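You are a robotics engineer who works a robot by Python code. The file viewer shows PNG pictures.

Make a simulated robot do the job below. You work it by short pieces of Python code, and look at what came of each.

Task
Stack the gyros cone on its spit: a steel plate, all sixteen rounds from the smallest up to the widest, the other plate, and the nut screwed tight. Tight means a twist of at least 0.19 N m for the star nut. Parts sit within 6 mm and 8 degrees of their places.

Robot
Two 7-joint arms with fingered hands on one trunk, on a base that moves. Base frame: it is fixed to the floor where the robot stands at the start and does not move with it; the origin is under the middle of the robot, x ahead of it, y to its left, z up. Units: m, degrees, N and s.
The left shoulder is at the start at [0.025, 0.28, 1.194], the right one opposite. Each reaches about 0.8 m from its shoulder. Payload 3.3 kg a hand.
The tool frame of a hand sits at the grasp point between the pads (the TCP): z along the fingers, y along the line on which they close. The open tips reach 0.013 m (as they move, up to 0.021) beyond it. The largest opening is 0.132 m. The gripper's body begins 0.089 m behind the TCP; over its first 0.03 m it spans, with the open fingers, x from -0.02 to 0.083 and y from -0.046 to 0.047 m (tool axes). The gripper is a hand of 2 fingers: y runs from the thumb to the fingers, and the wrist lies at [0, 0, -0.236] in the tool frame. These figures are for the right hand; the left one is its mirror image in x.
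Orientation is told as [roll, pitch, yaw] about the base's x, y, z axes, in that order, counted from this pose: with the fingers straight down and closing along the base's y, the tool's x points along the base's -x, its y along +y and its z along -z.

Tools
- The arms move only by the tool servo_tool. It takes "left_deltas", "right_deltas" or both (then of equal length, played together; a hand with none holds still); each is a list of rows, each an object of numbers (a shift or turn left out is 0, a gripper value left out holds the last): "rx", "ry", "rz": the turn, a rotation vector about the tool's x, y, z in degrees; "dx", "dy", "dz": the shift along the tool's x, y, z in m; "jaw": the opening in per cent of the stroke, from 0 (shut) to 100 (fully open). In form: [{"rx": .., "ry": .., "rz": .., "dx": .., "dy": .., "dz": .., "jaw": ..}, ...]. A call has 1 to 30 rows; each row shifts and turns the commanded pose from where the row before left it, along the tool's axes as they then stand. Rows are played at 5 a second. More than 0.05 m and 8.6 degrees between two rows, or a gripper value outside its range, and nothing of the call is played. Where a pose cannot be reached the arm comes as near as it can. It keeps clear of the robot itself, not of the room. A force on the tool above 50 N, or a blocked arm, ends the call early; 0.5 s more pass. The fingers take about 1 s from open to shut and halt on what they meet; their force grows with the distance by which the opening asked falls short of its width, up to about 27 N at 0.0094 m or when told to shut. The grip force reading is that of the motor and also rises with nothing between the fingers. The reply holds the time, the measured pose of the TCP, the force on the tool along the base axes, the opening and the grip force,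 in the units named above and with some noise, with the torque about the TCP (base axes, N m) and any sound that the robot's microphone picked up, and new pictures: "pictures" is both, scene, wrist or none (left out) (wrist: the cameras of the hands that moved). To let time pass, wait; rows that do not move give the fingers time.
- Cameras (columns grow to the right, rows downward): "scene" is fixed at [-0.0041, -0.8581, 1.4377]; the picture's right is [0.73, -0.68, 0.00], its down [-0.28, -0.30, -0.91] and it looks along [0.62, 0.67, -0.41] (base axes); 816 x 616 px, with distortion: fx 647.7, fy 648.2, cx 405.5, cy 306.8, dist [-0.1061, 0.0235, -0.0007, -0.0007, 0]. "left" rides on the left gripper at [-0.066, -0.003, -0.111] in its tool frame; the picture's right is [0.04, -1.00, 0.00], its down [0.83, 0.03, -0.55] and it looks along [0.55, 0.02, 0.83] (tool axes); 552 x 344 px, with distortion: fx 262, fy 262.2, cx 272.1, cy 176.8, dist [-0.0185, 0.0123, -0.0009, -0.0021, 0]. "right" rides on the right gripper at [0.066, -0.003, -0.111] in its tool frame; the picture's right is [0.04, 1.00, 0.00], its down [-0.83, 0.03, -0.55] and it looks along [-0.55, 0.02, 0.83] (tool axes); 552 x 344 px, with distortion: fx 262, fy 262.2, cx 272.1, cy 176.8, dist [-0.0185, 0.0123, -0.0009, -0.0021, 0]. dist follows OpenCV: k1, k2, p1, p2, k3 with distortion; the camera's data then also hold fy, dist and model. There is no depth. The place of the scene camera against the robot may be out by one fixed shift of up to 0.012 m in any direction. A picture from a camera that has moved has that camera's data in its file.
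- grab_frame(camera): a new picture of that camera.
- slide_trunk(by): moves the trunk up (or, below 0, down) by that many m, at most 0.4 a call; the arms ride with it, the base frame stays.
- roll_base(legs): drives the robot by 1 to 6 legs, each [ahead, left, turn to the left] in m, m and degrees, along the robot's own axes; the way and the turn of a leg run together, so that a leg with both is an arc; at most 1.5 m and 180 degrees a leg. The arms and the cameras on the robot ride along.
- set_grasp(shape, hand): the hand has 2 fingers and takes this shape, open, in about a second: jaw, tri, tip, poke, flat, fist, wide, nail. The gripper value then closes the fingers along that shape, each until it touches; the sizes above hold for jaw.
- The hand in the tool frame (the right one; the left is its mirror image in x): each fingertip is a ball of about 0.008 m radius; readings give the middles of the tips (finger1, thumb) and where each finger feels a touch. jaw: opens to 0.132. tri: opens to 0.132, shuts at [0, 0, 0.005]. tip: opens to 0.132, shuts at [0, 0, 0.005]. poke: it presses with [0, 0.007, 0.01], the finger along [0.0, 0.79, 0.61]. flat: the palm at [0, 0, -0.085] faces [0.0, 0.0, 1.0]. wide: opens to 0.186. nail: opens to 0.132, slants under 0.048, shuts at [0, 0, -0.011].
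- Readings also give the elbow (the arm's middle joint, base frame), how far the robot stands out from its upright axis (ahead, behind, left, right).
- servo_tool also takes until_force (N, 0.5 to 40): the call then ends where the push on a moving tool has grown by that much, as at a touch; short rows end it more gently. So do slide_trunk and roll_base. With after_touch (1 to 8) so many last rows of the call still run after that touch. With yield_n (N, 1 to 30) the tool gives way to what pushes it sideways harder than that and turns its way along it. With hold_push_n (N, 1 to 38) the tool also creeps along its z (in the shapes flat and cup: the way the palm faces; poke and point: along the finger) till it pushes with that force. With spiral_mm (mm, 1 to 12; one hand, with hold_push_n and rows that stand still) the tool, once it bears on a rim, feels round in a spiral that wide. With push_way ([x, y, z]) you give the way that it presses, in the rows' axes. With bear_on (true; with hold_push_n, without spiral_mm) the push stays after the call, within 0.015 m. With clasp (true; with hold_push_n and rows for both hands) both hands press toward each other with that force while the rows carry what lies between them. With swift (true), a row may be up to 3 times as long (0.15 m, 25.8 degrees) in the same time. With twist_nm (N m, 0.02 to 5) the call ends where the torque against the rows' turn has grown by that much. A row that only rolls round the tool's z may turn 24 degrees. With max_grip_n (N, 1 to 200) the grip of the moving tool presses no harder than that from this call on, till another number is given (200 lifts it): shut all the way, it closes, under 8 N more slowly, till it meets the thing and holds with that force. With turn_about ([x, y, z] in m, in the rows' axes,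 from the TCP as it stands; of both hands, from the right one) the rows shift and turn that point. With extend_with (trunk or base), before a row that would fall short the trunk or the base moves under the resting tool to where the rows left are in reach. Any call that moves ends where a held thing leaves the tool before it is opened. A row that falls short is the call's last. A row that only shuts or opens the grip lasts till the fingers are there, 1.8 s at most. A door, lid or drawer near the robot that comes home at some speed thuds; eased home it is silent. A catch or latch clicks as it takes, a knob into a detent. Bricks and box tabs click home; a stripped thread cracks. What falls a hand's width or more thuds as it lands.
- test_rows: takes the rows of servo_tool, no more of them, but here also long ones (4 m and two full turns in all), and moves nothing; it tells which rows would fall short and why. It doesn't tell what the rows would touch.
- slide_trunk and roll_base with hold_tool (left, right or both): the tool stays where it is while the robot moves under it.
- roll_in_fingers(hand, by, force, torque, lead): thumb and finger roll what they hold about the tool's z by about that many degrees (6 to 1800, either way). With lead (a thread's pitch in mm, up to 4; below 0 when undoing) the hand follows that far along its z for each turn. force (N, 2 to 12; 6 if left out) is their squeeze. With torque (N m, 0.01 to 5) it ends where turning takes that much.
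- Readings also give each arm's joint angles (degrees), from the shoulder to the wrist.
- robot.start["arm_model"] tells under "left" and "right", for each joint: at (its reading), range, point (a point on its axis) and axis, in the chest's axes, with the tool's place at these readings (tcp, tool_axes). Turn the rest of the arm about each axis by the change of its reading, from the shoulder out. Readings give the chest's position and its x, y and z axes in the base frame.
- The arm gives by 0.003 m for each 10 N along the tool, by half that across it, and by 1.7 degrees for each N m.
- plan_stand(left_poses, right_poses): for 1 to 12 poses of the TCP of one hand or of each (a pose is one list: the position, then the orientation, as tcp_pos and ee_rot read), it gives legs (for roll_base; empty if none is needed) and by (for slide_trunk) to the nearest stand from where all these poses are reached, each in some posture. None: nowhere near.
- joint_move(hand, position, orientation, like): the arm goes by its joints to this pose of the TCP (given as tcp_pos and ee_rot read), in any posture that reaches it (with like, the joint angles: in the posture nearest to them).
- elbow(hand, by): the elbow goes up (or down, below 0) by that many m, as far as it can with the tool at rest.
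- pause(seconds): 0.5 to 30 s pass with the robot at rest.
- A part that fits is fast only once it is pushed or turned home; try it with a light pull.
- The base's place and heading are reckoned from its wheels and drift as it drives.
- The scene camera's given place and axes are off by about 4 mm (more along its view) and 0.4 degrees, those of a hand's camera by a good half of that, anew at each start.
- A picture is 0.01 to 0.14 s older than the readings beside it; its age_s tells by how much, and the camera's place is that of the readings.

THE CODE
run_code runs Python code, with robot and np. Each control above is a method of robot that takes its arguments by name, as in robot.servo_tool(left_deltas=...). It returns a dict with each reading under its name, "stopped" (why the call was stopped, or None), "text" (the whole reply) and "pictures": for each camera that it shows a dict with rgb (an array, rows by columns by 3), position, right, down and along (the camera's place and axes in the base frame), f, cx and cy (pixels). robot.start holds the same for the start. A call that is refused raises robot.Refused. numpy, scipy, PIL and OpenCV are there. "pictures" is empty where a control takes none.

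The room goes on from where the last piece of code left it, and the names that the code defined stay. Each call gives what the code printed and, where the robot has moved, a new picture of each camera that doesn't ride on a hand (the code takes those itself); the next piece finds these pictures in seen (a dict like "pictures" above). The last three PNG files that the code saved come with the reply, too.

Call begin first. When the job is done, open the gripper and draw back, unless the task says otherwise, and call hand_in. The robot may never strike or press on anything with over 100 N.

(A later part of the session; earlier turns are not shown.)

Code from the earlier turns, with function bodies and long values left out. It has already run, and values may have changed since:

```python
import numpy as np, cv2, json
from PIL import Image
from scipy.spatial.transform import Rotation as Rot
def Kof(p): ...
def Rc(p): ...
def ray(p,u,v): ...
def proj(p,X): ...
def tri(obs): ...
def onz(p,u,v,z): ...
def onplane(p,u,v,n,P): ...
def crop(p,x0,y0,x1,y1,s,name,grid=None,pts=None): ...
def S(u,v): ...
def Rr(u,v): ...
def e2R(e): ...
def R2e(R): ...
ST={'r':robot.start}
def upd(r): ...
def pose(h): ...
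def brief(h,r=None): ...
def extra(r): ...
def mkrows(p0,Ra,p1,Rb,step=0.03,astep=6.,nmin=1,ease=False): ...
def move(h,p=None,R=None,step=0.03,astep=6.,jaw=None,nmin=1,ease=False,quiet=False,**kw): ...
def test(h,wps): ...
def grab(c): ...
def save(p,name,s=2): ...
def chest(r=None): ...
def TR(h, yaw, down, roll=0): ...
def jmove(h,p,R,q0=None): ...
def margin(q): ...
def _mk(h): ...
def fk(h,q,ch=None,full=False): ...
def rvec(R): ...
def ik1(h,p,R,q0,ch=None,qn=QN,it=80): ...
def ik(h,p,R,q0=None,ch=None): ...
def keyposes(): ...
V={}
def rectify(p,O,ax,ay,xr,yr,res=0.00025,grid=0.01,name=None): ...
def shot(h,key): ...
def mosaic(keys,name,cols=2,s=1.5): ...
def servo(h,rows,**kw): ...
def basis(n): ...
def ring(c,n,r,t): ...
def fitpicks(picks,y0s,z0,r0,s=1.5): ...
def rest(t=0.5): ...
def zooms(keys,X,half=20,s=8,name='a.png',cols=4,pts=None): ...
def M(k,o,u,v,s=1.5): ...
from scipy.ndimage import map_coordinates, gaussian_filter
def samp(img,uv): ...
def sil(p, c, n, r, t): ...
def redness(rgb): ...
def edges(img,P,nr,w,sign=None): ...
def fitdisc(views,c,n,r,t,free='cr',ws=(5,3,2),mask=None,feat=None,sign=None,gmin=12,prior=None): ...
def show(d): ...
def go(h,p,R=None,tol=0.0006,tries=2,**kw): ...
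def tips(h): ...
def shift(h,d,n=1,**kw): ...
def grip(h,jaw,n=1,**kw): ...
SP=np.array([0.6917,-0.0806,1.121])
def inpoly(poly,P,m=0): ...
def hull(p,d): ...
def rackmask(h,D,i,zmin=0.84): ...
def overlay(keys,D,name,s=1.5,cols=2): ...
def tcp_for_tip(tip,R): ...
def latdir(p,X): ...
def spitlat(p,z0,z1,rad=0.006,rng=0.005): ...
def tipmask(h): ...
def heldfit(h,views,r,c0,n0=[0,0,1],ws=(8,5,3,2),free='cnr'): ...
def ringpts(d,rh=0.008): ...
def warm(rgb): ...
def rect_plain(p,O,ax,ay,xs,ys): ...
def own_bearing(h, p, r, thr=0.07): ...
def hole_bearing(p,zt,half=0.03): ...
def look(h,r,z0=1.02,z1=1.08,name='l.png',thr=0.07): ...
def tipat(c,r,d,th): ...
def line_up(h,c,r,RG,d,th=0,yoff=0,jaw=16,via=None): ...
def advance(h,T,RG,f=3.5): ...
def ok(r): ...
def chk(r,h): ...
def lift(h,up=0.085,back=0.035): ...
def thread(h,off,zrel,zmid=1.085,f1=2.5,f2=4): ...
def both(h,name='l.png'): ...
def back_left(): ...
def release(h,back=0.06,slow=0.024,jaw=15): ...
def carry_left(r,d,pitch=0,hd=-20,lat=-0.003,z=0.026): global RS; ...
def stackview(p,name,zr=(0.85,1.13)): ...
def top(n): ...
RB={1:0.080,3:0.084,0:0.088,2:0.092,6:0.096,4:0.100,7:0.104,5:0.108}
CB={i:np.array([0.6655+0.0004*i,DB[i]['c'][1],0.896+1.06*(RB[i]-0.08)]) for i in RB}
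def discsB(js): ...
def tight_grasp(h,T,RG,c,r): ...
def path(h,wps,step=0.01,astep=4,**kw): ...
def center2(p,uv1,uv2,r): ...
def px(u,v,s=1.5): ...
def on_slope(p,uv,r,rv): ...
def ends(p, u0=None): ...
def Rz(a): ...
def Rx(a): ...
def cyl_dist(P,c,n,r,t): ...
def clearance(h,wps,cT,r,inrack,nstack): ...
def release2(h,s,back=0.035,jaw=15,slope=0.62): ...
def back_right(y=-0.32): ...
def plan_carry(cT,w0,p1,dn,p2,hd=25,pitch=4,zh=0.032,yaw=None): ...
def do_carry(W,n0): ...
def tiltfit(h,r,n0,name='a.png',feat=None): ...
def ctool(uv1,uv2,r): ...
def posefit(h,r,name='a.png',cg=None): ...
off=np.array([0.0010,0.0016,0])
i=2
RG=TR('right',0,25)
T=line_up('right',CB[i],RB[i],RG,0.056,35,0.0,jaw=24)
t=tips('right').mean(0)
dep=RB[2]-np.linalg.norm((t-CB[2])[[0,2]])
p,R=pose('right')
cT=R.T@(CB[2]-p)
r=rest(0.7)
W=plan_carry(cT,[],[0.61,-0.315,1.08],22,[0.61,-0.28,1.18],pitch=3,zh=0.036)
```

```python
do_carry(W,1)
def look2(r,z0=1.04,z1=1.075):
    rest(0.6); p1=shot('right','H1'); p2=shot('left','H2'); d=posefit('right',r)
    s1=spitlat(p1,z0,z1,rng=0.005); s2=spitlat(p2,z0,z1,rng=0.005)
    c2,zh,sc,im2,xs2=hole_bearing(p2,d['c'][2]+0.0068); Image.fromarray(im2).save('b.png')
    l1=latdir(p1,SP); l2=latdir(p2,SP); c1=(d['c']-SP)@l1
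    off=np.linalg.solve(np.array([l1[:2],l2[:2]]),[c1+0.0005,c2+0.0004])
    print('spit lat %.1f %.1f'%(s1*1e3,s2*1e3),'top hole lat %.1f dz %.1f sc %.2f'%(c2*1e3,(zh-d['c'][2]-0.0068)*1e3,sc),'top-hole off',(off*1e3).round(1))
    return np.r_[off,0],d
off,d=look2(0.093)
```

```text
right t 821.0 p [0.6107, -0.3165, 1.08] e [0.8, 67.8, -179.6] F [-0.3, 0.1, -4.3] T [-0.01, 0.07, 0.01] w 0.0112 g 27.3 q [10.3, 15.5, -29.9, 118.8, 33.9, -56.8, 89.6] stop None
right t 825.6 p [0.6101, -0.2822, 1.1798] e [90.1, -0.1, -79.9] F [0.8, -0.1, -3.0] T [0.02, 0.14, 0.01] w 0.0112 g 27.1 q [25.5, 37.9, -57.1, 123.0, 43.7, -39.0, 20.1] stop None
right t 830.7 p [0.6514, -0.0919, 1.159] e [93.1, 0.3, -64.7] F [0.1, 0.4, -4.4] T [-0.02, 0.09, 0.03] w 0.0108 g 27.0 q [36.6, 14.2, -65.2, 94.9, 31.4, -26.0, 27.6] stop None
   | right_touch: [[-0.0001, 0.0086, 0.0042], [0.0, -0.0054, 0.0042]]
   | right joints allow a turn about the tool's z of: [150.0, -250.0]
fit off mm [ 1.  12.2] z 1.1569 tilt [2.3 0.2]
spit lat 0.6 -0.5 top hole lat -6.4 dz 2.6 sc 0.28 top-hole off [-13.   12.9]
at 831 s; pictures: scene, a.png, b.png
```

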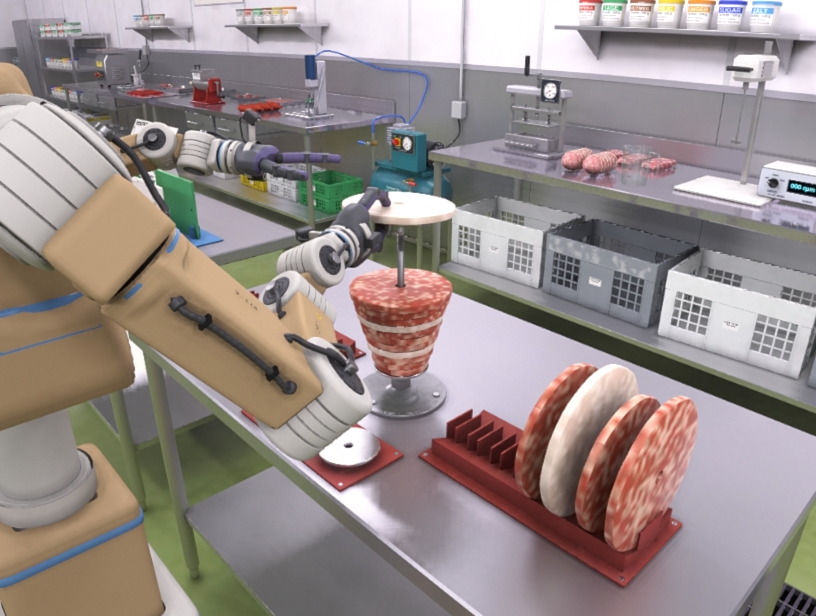

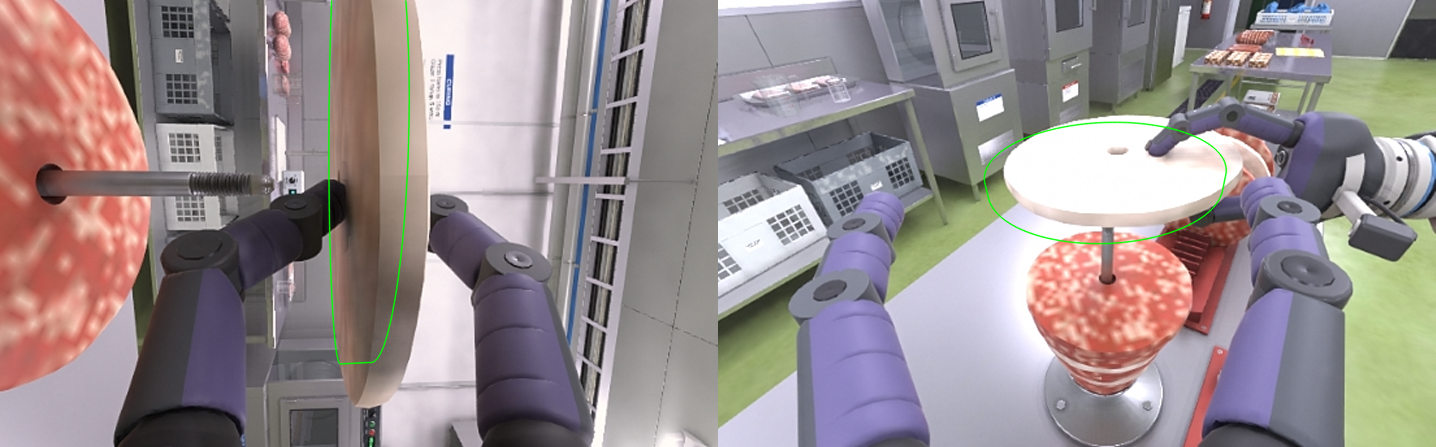

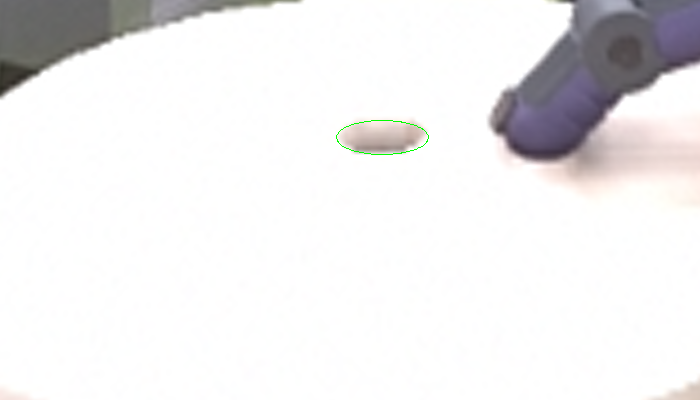

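```python
from scipy.optimize import minimize
def posefit(h,r,hole=None,name='a.png',white=False):
    p,R=pose(h); t=p+R[:,2]*0.0045; t=t+R[:,1]*np.mean([f[1] for f in ST['r'][h+'_fingertips']])
    views=[V['H1'],V['H2']]; imgs=[]
    for k,v in enumerate(views):
        f=np.clip(warm(v['rgb']),-0.02,0.12)
        if white and k==1: f=np.clip((v['rgb'][...,0].astype(float)-190)/60,0,1)*0.10
        imgs.append(gaussian_filter(f,1.0)[...,None]*100)
    def mk(x):
        n=np.array([x[2],x[3],1.]); n/=np.linalg.norm(n); c=SP*[1,1,0]+[x[0],x[1],0]; c[2]=t[2]-((c-t)[:2]@n[:2])/n[2]+x[4]; return c,n
    def score(x,w):
        c,n=mk(x); s=-(x[4]/0.003)**2*0.3
        for v,im in zip(views,imgs):
            uv,sel,nr=sil(v,c,n,r,0.0125); P=uv[sel]; s+=np.mean(samp(im,P-w*nr)-samp(im,P+w*nr))
        if hole is not None: s-=0.25*np.sqrt(1+np.sum((proj(views[1],c+n*0.0068)[0]-hole)**2))
        return s
    l2=latdir(views[1],SP); cand=[]
    for oy in np.arange(-0.016,0.0161,0.004):
        ox=0 if hole is None else (((onplane(views[1],*hole,np.cross(l2,[0,0,1]),SP)-SP)@l2)-l2[1]*oy)/l2[0]-0.001
        cand+=[[ox,oy,a,b,0] for a in np.arange(-0.05,0.36,0.05) for b in np.arange(-0.15,0.16,0.05)]
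    best=max(cand,key=lambda x:score(x,3)); sc=np.array([.004,.004,.04,.04,.002])
    for w in (3,1.5):
        o=minimize(lambda y:-score(y*sc,w),np.array(best)/sc,method='Nelder-Mead',options=dict(initial_simplex=np.array(best)/sc+np.vstack([np.zeros(5),np.eye(5)*0.6]),xatol=.02,fatol=.002)); best=o.x*sc
    c,n=mk(best); d=dict(c=c,n=n,r=r,t=0.0125)
    print('fit off mm',((c-SP)[:2]*1e3).round(1),'z %.4f'%c[2],'tilt',np.degrees(np.arcsin(n[:2])).round(1),'lever %.4f'%np.linalg.norm(c-t),'dz %.1f'%(best[4]*1e3))
    overlay(['H1','H2'],[d],name,1.3); return d
def look2(r,white=False,z0=1.05,z1=1.075,new=True):
    if new: rest(0.6); shot('right','H1'); shot('left','H2')
    p1,p2=V['H1'],V['H2']; O=pose('right')[0]
    c2,zh,sc,im2,xs2=hole_bearing(p2,O[2]+0.002); Image.fromarray(im2).save('b.png')
    l1=latdir(p1,SP); l2=latdir(p2,SP); hole=proj(p2,SP*[1,1,0]+l2*c2+[0,0,zh])[0]
    d=posefit('right',r,hole,white=white); c1=(d['c']-SP)@l1
    off=np.linalg.solve(np.array([l1[:2],l2[:2]]),[c1+0.0003,c2+0.0004])
    print('top hole lat %.1f sc %.2f'%(c2*1e3,sc),'top-hole off',(off*1e3).round(1))
    return np.r_[off,0],d
off,d=look2(0.093,True,new=False)
```

```text
fit off mm [-5.1 -3. ] z 1.1588 tilt [3.4 0.9] lever 0.0321 dz 0.8
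top hole lat -6.4 sc 0.27 top-hole off [-5.4 -2.7]
at 831 s; pictures: b.png, a.png
```

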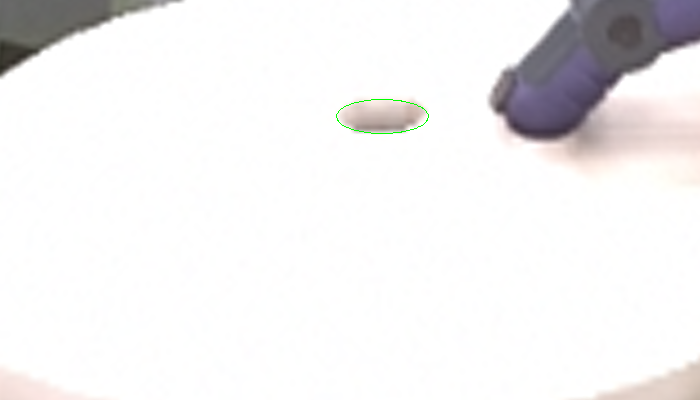

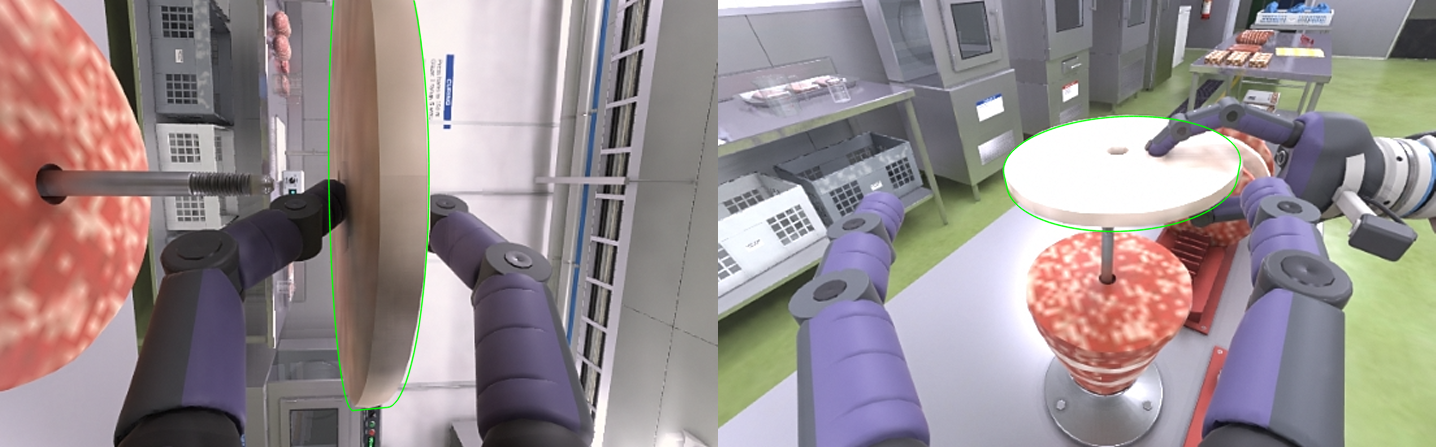

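```python
print(off, pose('right'))
```

```text
[-0.0054 -0.0027  0.    ] (array([ 0.651 , -0.091 ,  1.1576]), array([[-0.4274, -0.0474,  0.9028],
       [ 0.9041, -0.0263,  0.4266],
       [ 0.0035,  0.9985,  0.0541]]))
at 831 s; pictures: none, as the robot has not moved
```

```python
shift('right',-off-np.array([0,0,0.01]),4); brief('right')
off,d=look2(0.093,True); print(d)
```

```text
right t 832.5 p [0.657, -0.0893, 1.1488] e [93.1, 0.2, -64.7] F [-0.8, 0.0, -3.6] T [-0.01, 0.11, 0.03] w 0.0108 g 27.6 q [36.5, 13.1, -65.2, 91.6, 31.0, -23.7, 28.4] stop None
fit off mm [-27.4 -11.3] z 1.1499 tilt [3.3 1.1] lever 0.0057 dz -1.4
top hole lat -29.8 sc 0.52 top-hole off [-27.4 -11. ]
{'c': array([ 0.6643, -0.0919,  1.1499]), 'n': array([0.0581, 0.0197, 0.9981]), 'r': 0.093, 't': 0.0125}
at 833 s; pictures: scene, b.png, a.png
```

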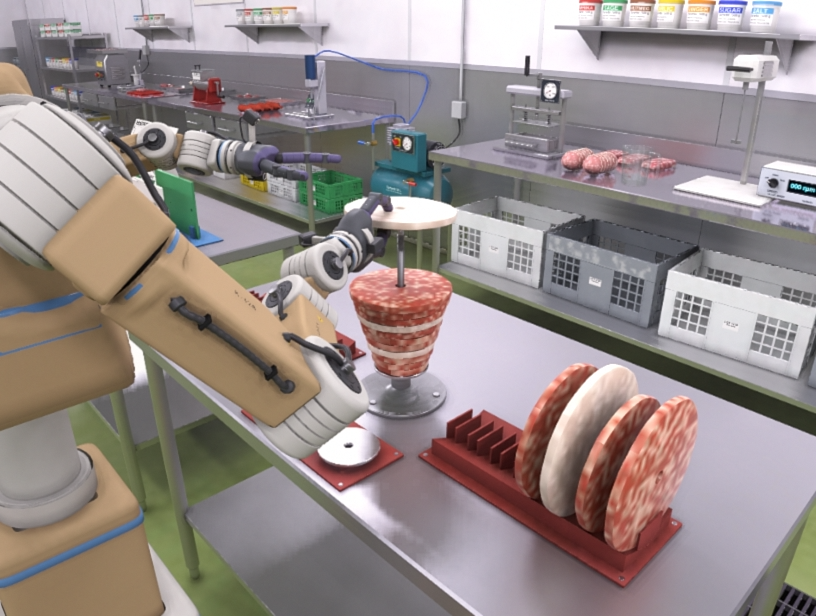

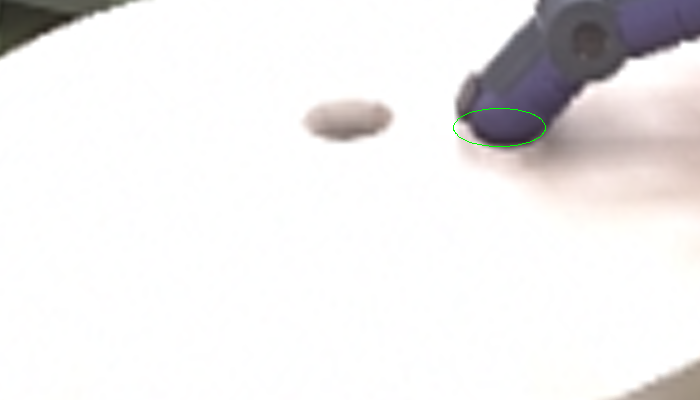

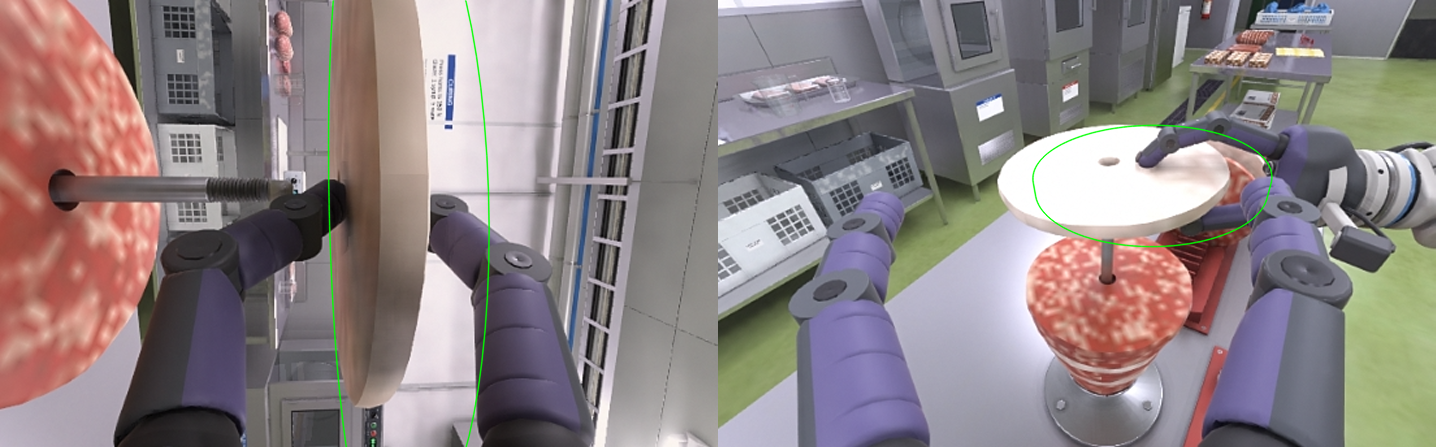

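```python
def look2(r,white=False,new=True,half=0.014):
    if new: rest(0.6); shot('right','H1'); shot('left','H2')
    p1,p2=V['H1'],V['H2']; O=pose('right')[0]
    c2,zh,sc,im2,xs2=hole_bearing(p2,O[2]+0.002,half); Image.fromarray(im2).save('b.png')
    l1=latdir(p1,SP); l2=latdir(p2,SP); hole=proj(p2,SP*[1,1,0]+l2*c2+[0,0,zh])[0]
    d=posefit('right',r,hole,white=white); c1=(d['c']-SP)@l1
    off=np.linalg.solve(np.array([l1[:2],l2[:2]]),[c1+0.0003,c2+0.0004])
    print('top hole lat %.1f sc %.2f'%(c2*1e3,sc),'top-hole off',(off*1e3).round(1))
    return np.r_[off,0],d
off,d=look2(0.093,True,new=False)
```

```text
fit off mm [0.4 1.3] z 1.1492 tilt [3.2 0.8] lever 0.0321 dz -0.4
top hole lat 0.4 sc 0.39 top-hole off [0.1 1.6]
at 833 s; pictures: b.png, a.png
```

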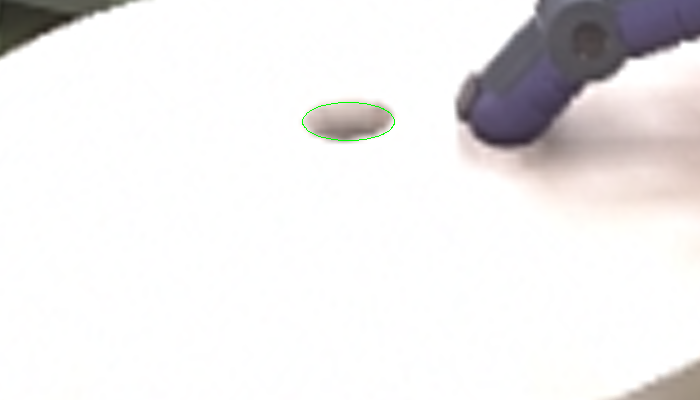

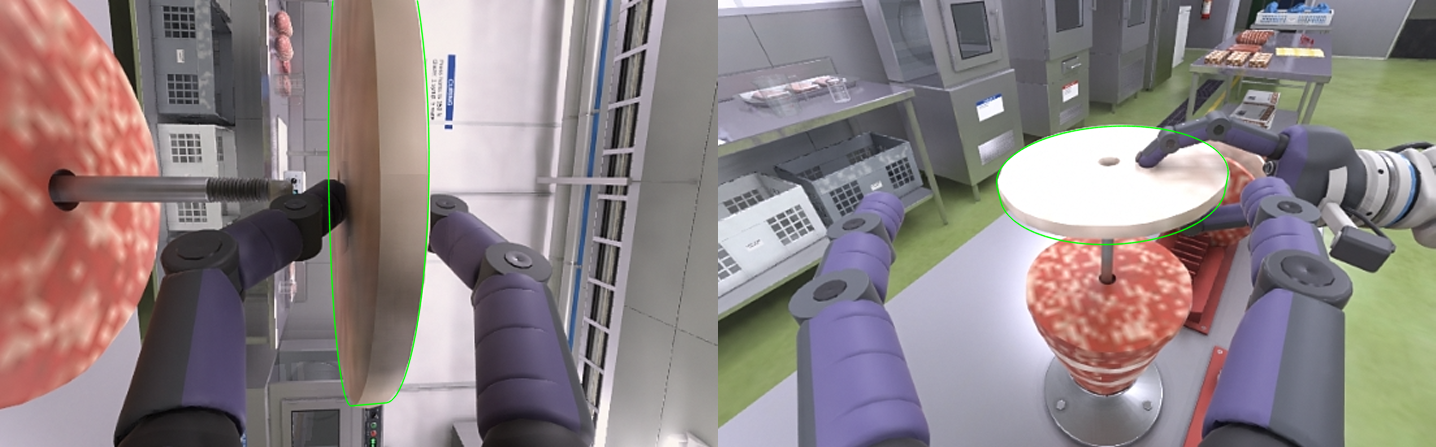

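```python
k=thread('right',off+np.array([0.0005,0,0]),top(11)+0.068,f1=3); both('right')
```

```text
right t 837.2 p [0.6575, -0.0878, 1.0849] e [93.1, 0.2, -64.7] F [-0.8, 0.1, -3.9] T [0.0, 0.11, 0.02] w 0.0108 g 26.9 q [32.3, 10.5, -66.2, 80.2, 32.8, -12.0, 30.2] stop None
at 838 s; pictures: scene, l.png
```

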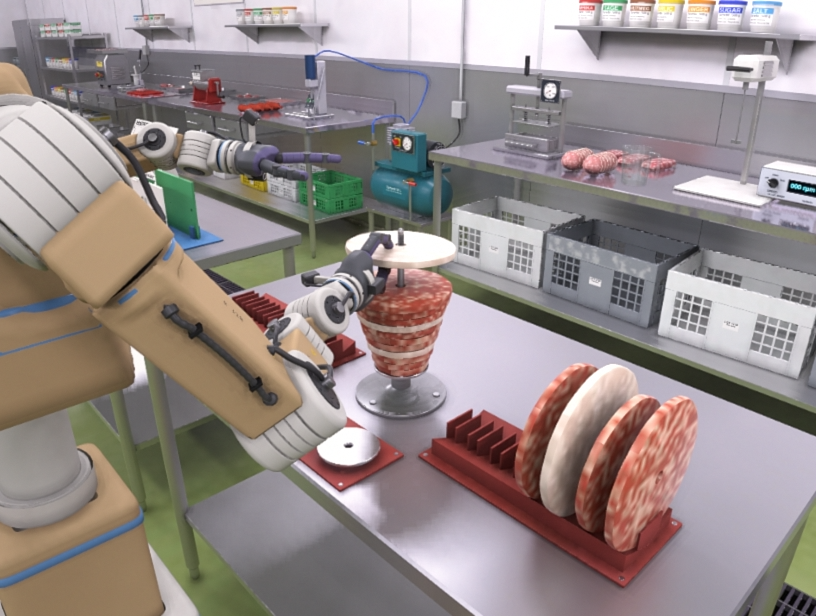

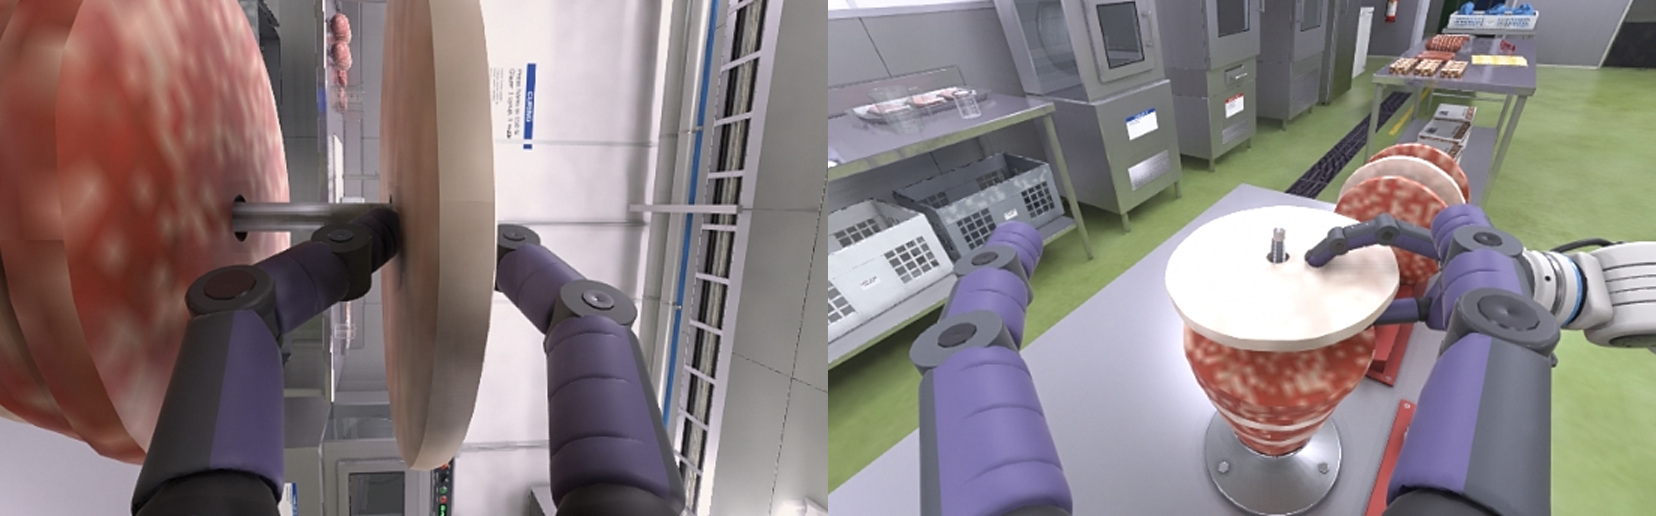

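```python
def pitch_about(h,c,R1,n=6,**kw):
    p,R=pose(h); wps=[]
    rv=Rot.from_matrix(R1@R.T).as_rotvec()
    for i in range(1,n+1):
        Q=Rot.from_rotvec(rv*i/n).as_matrix(); wps.append((c+Q@(p-c),Q@R))
    r=path(h,wps,step=0.01,astep=4,**kw); brief(h); return r
p,R=pose('right'); c=np.r_[SP[:2],p[2]-0.001]
r=pitch_about('right',c,TR('right',25,8,-90),until_force=4); extra(r)
if ok(r):
    r=shift('right',[0,0,-0.021],10,until_force=2); brief('right'); extra(r)
both('right')
```

```text
right t 839.4 p [0.6571, -0.0899, 1.092] e [82.1, -0.2, -65.2] F [-0.5, 0.3, -3.8] T [-0.02, 0.13, -0.04] w 0.0108 g 27.2 q [36.0, 13.3, -64.5, 90.0, 24.3, -31.5, 31.3] stop None
   | right_touch: [[0.0, 0.0091, 0.0036], [0.0002, -0.0043, 0.004]]
   | right joints allow a turn about the tool's z of: [120.0, -280.0]
right t 841.8 p [0.6575, -0.091, 1.0695] e [82.0, -0.2, -65.2] F [-0.2, 1.0, -3.8] T [-0.02, 0.14, 0.01] w 0.0109 g 27.2 q [34.6, 12.4, -65.0, 86.2, 25.2, -27.6, 31.4] stop None
   | right_touch: [[0.0, 0.009, 0.004], [-0.0004, -0.0043, 0.0041]]
   | right joints allow a turn about the tool's z of: [120.0, -270.0]
at 842 s; pictures: scene, l.png
```

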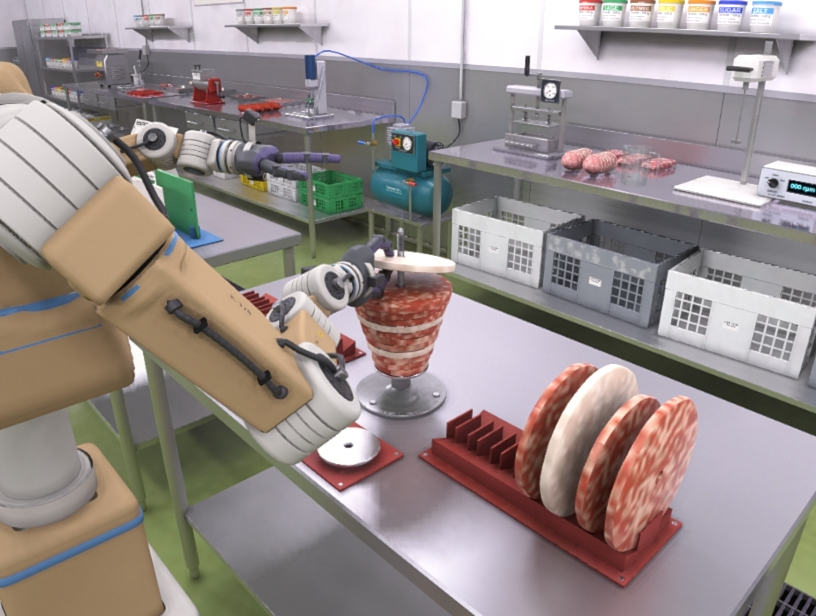

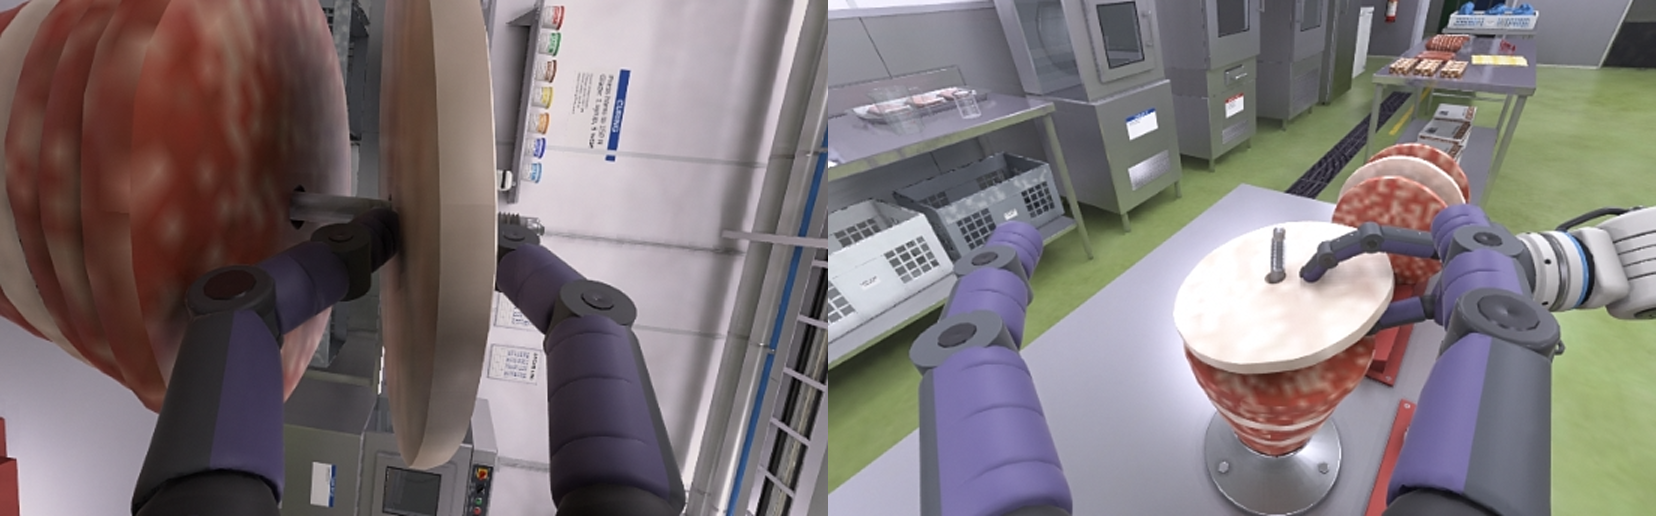

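```python
r=shift('right',[0,0,-0.012],8,until_force=1.8); brief('right'); extra(r)
print(pose('right')[0][2]-top(11)); both('right')
```

```text
STOPPED stopped in row 4 (right hand): the force on the tool changed by as much as was asked; the commanded pose now lies on the row's line, as far along as the tool got
right t 843.7 p [0.6578, -0.0895, 1.0658] e [82.0, -0.2, -65.2] F [-0.6, 1.2, -3.7] T [-0.01, 0.1, 0.03] w 0.0109 g 27.4 q [34.3, 12.2, -65.1, 85.3, 25.3, -26.8, 31.5] stop stopped in row 4 (right hand): the force on the tool changed by as much as was asked; the commanded pose now lies on the row's line, as far along as the tool got
   | right_touch: [[0.0004, 0.0091, 0.004], [-0.0007, -0.0045, 0.0037]]
   | right joints allow a turn about the tool's z of: [120.0, -270.0]
   | stopped in row 4 (right hand): the force on the tool changed by as much as was asked; the commanded pose now lies on the row's line, as far along as the tool got
0.04810000000000003
at 844 s; pictures: scene, l.png
```

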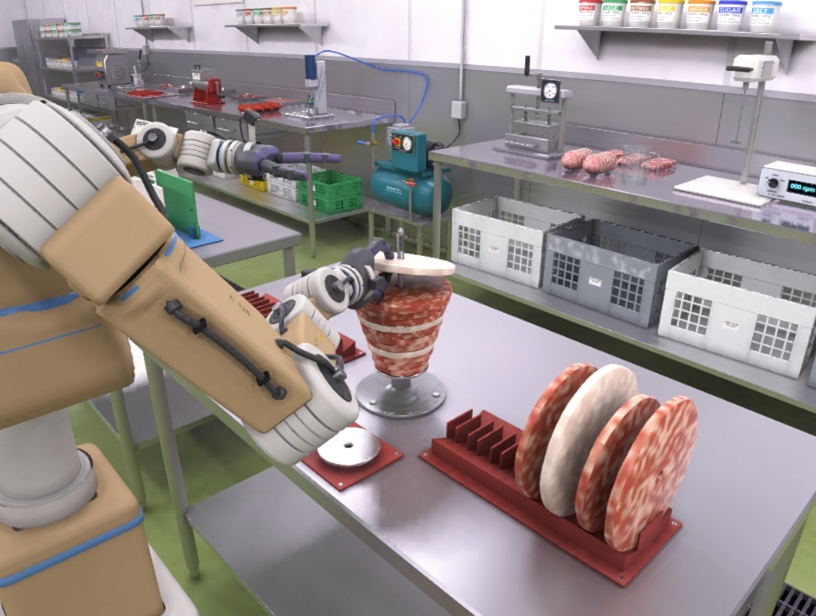

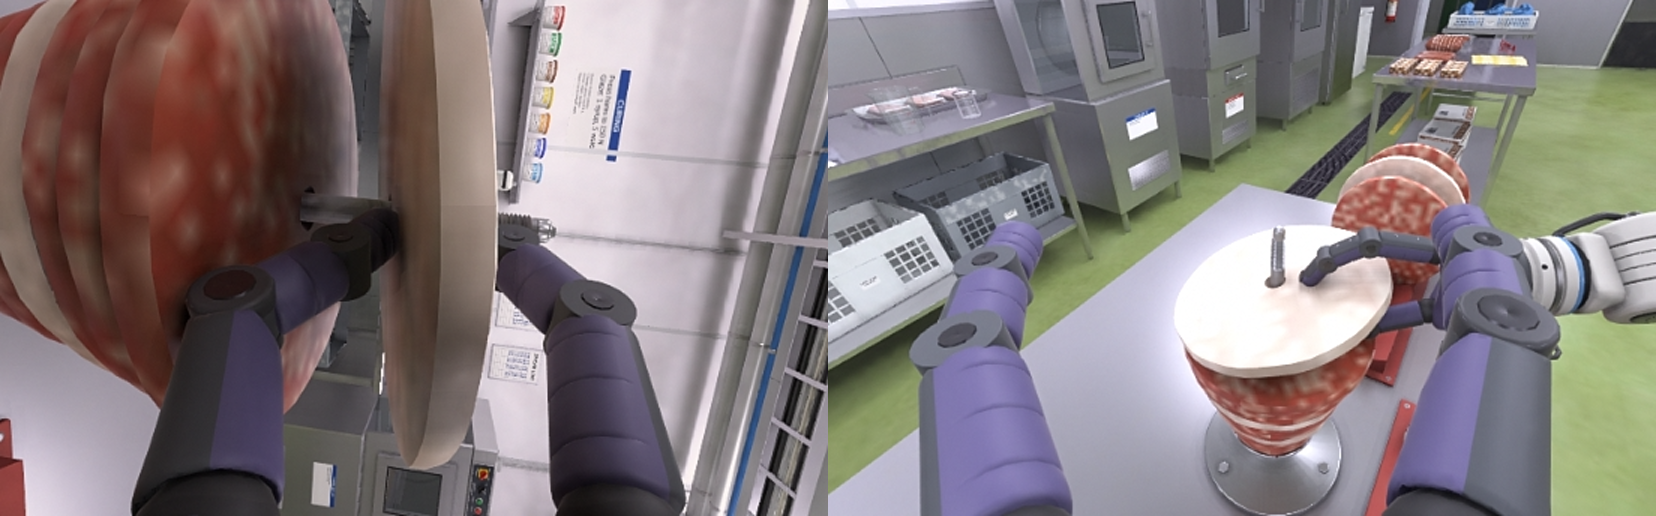

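```python
shift('right',[0,0,0.004],2); brief('right')
k=release2('right',0.056,slope=0.5); both('right')
```

```text
right t 844.8 p [0.6587, -0.0897, 1.0688] e [82.0, -0.2, -65.2] F [-0.2, 0.3, -3.1] T [-0.03, 0.09, -0.01] w 0.0109 g 27.0 q [34.5, 12.4, -64.9, 86.0, 25.1, -27.4, 31.4] stop None
  rel [None, [0.0, -0.0088, 0.0053]] [-1.1, -0.6, -1.0]
right t 852.1 p [0.5934, -0.1195, 1.0432] e [81.8, -0.1, -65.0] F [0.5, 0.1, -1.7] T [0.01, -0.02, 0.04] w 0.0169 g 0.1 q [24.4, 19.7, -67.7, 98.6, 33.5, -26.3, 24.4] stop None
   | right_touch: [-, [-0.0044, -0.0168, 0.0145]]
   | right joints allow a turn about the tool's z of: [180.0, -240.0]
   | right joints allow a turn about the tool's z of: [180.0, -220.0]
at 854 s; pictures: scene, l.png
```

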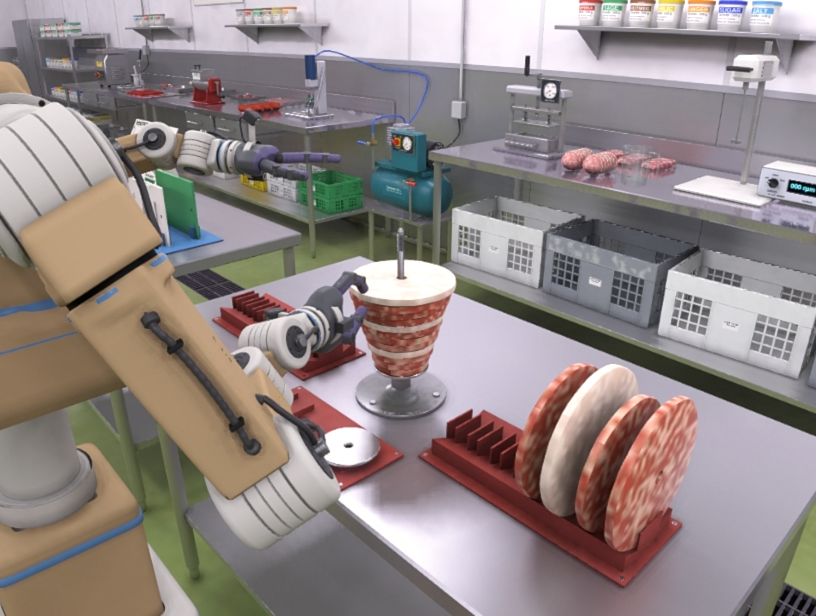

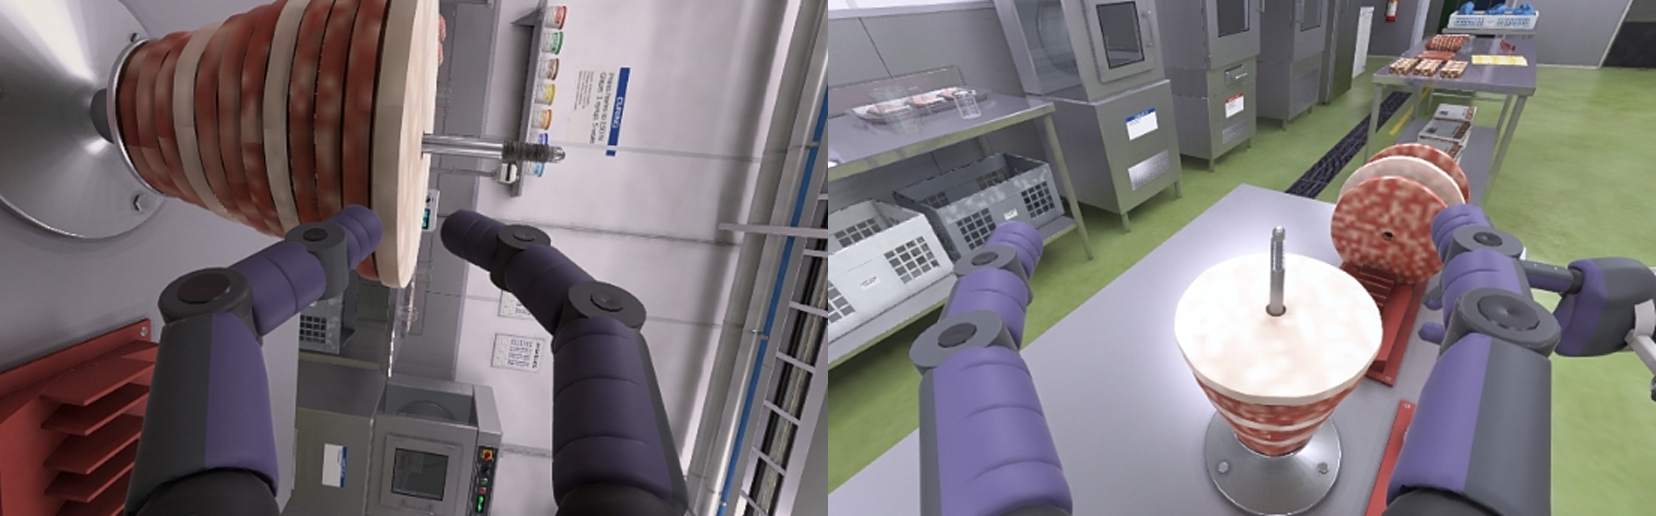

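```python
back_right(-0.49); brief('right'); rest(); shot('right','G')
print({j:(CB[j].round(4),RB[j]) for j in (4,5,6,7)})
overlay(['G'],discsB([4,5,6,7]),'a.png')
def slotpath(j,ys,dn=45,th=78,d=0.02,xh=0.62,zh=1.15):
    RG=TR('right',0,dn); c=CB[j]; T=tcp_for_tip(tipat(c,RB[j],d,th),RG); o=T-c
    W=[(T-RG[:,2]*0.05,RG),(T,RG),(T+[0,0,0.07],RG),(np.array([xh,c[1],zh])+o,RG),(np.array([xh,ys,zh])+o,RG),(np.r_[T[0],ys,T[2]+0.07],RG),(np.r_[T[0],ys,T[2]],RG)]
    return W
for dn in (35,45):
    print(dn); test('right',slotpath(5,-0.361,dn))
```

```text
right t 860.5 p [0.5293, -0.4908, 1.0388] e [-0.6, 78.1, 179.6] F [0.6, 0.1, 0.0] T [-0.03, -0.03, 0.0] w 0.019 g 0.0 q [-9.9, 65.7, -40.4, 116.1, 42.0, -20.8, 138.6] stop None
{4: (array([ 0.6671, -0.4526,  0.9172]), 0.1), 5: (array([ 0.6675, -0.4992,  0.9257]), 0.108), 6: (array([ 0.6679, -0.5467,  0.913 ]), 0.096), 7: (array([ 0.6683, -0.5913,  0.9214]), 0.104)}
35
right hand would fall short: row 5 (row 5: the arm would meet the robot's body; short by 0.134 m and 0.0 degrees; another posture of the arm reaches the last pose; with extend_with the robot looks for a place from which the rows are in reach)
right fingertips at the last pose, as now bent (base frame): [[0.651, -0.379, 1.012], [0.65, -0.343, 1.013]]
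45
right hand would fall short: row 4, 5, 6 (row 4: joint 5, 7 at its end (1 is at the shoulder); short by 0.149 m and 0.0 degrees; another posture of the arm reaches the last pose; with extend_with the robot looks for a place from which the rows are in reach)
right fingertips at the last pose, as now bent (base frame): [[0.651, -0.379, 1.012], [0.65, -0.343, 1.013]]
at 861 s; pictures: scene, a.png
```

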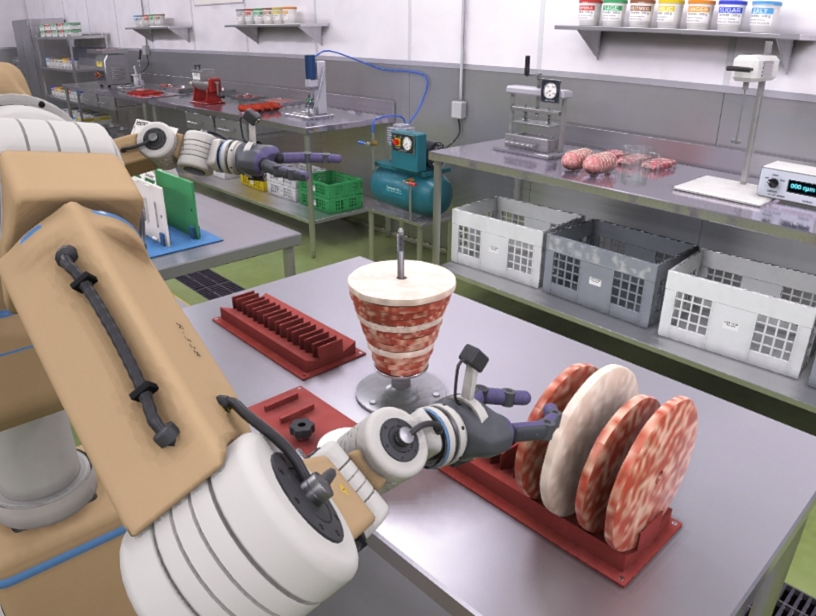

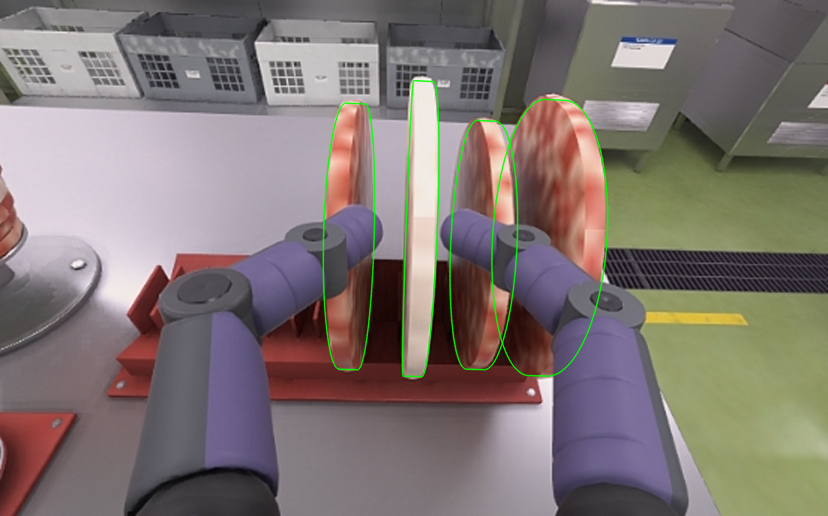

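```python
for dn in (30,40):
    for j,ys in ((5,-0.361),(7,-0.2685)):
        W=slotpath(j,ys,dn,xh=0.64,zh=1.012,d=0.018)
        print(dn,j); test('right',W)
        q=np.array(ST['r']['right_joint angles'])
        for p,R in W:
            q,e1,e2=ik1('right',p,R,q,it=40,qn=q); print('   ',p.round(3),q.round(0),e1,e2)
print(ST['r']['text'])
```

```text
30 5
every row is in reach
right fingertips at the last pose, as now bent (base frame): [[0.651, -0.379, 1.014], [0.649, -0.343, 1.015]]
    [ 0.602 -0.499  1.041] [ 28.  71. -50. 109.  -6. -35. 171.] 0.0 0.0
    [ 0.645 -0.499  1.016] [ 33.  61. -52.  96.  -8. -31. 167.] 0.0 0.0
    [ 0.645 -0.499  1.086] [ 44.  68. -54. 104. -21. -34. 179.] 0.0 0.0
    [ 0.617 -0.499  1.102] [  44.   74.  -54.  112.  -23.  -36. -176.] 0.0 0.0
    [ 0.617 -0.361  1.102] [  53.   53.  -60.  119.  -38.  -62. -164.] 0.0 0.0
    [ 0.645 -0.361  1.086] [  50.   50.  -60.  111.  -26.  -59. -176.] 0.0 0.0
    [ 0.645 -0.361  1.016] [ 39.  46. -63. 103.   2. -53. 160.] 0.0 0.0
30 7
every row is in reach
right fingertips at the last pose, as now bent (base frame): [[0.653, -0.287, 1.006], [0.651, -0.251, 1.007]]
    [ 0.603 -0.591  1.033] [ 25.  76. -49.  95.  -5. -16. 172.] 0.0 0.0
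    [ 0.647 -0.591  1.008] [ 33.  66. -51.  81.  -8. -13. 167.] 0.0 0.0
    [ 0.647 -0.591  1.078] [ 42.  73. -52.  90. -18. -16. 174.] 0.0 0.0
    [ 0.618 -0.591  1.098] [ 39.  80. -52.  99. -17. -18. 179.] 0.0 0.0
    [ 0.618 -0.268  1.098] [ 42.  33. -53. 116. -19. -78. 168.] 0.0 0.0
    [ 0.647 -0.268  1.078] [ 49.  34. -64. 107. -14. -72. 171.] 0.0 0.0
    [ 0.647 -0.268  1.008] [ 54.  34. -86.  98.  10. -64. 168.] 0.0 0.0
40 5
right hand would fall short: row 5 (row 5: the arm would meet the robot's body; short by 0.098 m and 0.0 degrees; another posture of the arm reaches the last pose; with extend_with the robot looks for a place from which the rows are in reach)
right fingertips at the last pose, as now bent (base frame): [[0.651, -0.379, 1.014], [0.649, -0.343, 1.015]]
    [ 0.607 -0.499  1.049] [  48.   70.  -58.  106.  -34.  -34. -171.] 0.0 0.0
    [ 0.645 -0.499  1.017] [ 47.  61. -57.  93. -29. -31. 180.] 0.0 0.0
    [ 0.645 -0.499  1.087] [  60.   65.  -60.   98.  -44.  -31. -169.] 0.0 0.0
    [ 0.618 -0.499  1.103] [  62.   70.  -61.  107.  -47.  -32. -163.] 0.0 0.0
    [ 0.618 -0.361  1.103] [  75.   49.  -74.  113.  -66.  -50. -133.] 0.0 0.0
    [ 0.645 -0.361  1.087] [  70.   47.  -71.  104.  -57.  -49. -146.] 0.0 0.0
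    [ 0.645 -0.361  1.017] [  57.   46.  -70.  100.  -34.  -52. -166.] 0.0 0.0
40 7
right hand would fall short: row 5 (row 5: joint 5, 7 at its end (1 is at the shoulder); short by 0.22 m and 0.0 degrees; another posture of the arm reaches the last pose; with extend_with the robot looks for a place from which the rows are in reach)
right fingertips at the last pose, as now bent (base frame): [[0.653, -0.287, 1.006], [0.651, -0.251, 1.007]]
    [ 0.609 -0.591  1.041] [ 42.  75. -54.  92. -28. -17. 179.] 0.0 0.0
    [ 0.647 -0.591  1.008] [ 45.  65. -55.  78. -27. -14. 172.] 0.0 0.0
    [ 0.647 -0.591  1.078] [ 56.  70. -57.  84. -38. -16. 178.] 0.0 0.0
    [ 0.619 -0.591  1.099] [  56.   76.  -57.   94.  -40.  -16. -176.] 0.0 0.0
    [ 0.619 -0.268  1.099] [  84.   29.  -86.  107.  -78.  -53. -110.] 0.0 0.0
    [ 0.647 -0.268  1.078] [  78.   30.  -82.   99.  -65.  -55. -128.] 0.0 0.0
    [ 0.647 -0.268  1.008] [  69.   31.  -88.   94.  -40.  -58. -146.] 0.0 0.0
time: 861.0
left_tcp_pos: [0.636, 0.0638, 1.2096]
left_ee_rot: [-2.6, -87.1, -55.5]
left_ft_force: [-0.6, 0.0, 0.1]
left_mean force: [0.12, -0.26, 0.06]
left_ft_torque: [0.01, -0.01, -0.01]
left_gripper_width: 0.1317
left_grip_force: 0.0
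left_shape: jaw
left_fingertips: [[0.0, 0.0739, 0.005], [-0.0006, -0.0746, 0.0044]]
left_joint angles: [45.4, 42.8, -37.4, 91.5, -31.9, 14.9, 147.2]
left_elbow: [0.2759, 0.3884, 1.1921]
right_tcp_pos: [0.5292, -0.4908, 1.0386]
right_ee_rot: [-0.5, 78.0, 179.6]
right_ft_force: [0.1, 0.4, -0.6]
right_mean force: [-0.3, 0.01, 0.21]
right_ft_torque: [-0.02, 0.0, -0.02]
right_gripper_width: 0.019
right_grip_force: 0.0
right_shape: jaw
right_fingertips: [[-0.0006, 0.0184, 0.0062], [-0.0004, -0.018, 0.0038]]
right_joint angles: [-9.9, 65.6, -40.4, 116.2, 42.1, -20.9, 138.5]
right_elbow: [0.0987, -0.6181, 1.1976]
trunk travel left (down, up): [-0.618, 0.143]
robot x, y, heading: [0.0824, -0.0816, 0.2]
stands out: [0.631, 0.302, 0.541, 0.612]
chest position: [0.0852, -0.079, 1.3362]
chest axes: [[1.0, 0.0021, -0.0064], [-0.0021, 1.0, 0.0005], [0.0064, -0.0005, 1.0]]
at 861 s; pictures: scene
```

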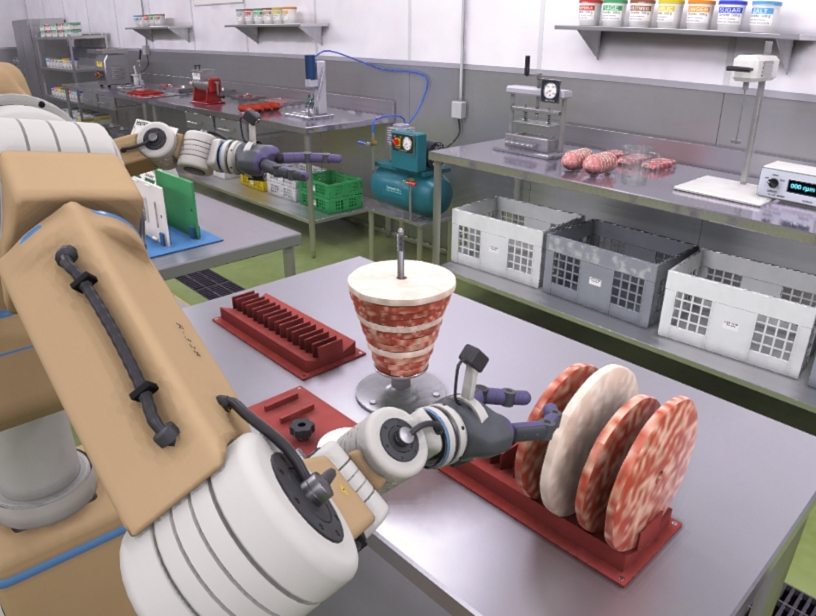

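```python
RG=TR('right',0,28); j=5; c=CB[j]; r=RB[j]
T=tcp_for_tip(tipat(c,r,0.018,76),RG); print(T)
chk(move('right',T-RG[:,2]*0.075+[0,0,0.015],RG,jaw=18,nmin=5,ease=True),'right')
go('right',T-RG[:,2]*0.042,RG,step=0.01,tol=0.001,tries=1); rest(); shot('right','G')
overlay(['G'],discsB([4,5,6,7]),'a.png',2); print(tips('right'))
```

```text
[ 0.6418 -0.4992  1.0151]
right t 862.9 p [0.5767, -0.4994, 1.0673] e [0.4, 62.2, -179.9] F [0.2, 0.2, -0.4] T [0.0, -0.01, 0.0] w 0.0235 g 0.0 q [10.5, 74.5, -33.9, 118.7, -3.5, -38.6, 169.4] stop None
   | right joints allow a turn about the tool's z of: [0.0, -340.0]
right t 865.3 p [0.6043, -0.5007, 1.0362] e [-0.2, 61.9, 179.8] F [-0.3, 0.0, 0.7] T [0.0, 0.02, -0.02] w 0.0235 g 0.0 q [15.5, 66.5, -37.5, 108.8, -3.7, -34.6, 163.7] stop None
[[ 0.6089 -0.5216  1.034 ]
 [ 0.608  -0.4811  1.035 ]]
at 866 s; pictures: scene, a.png
```

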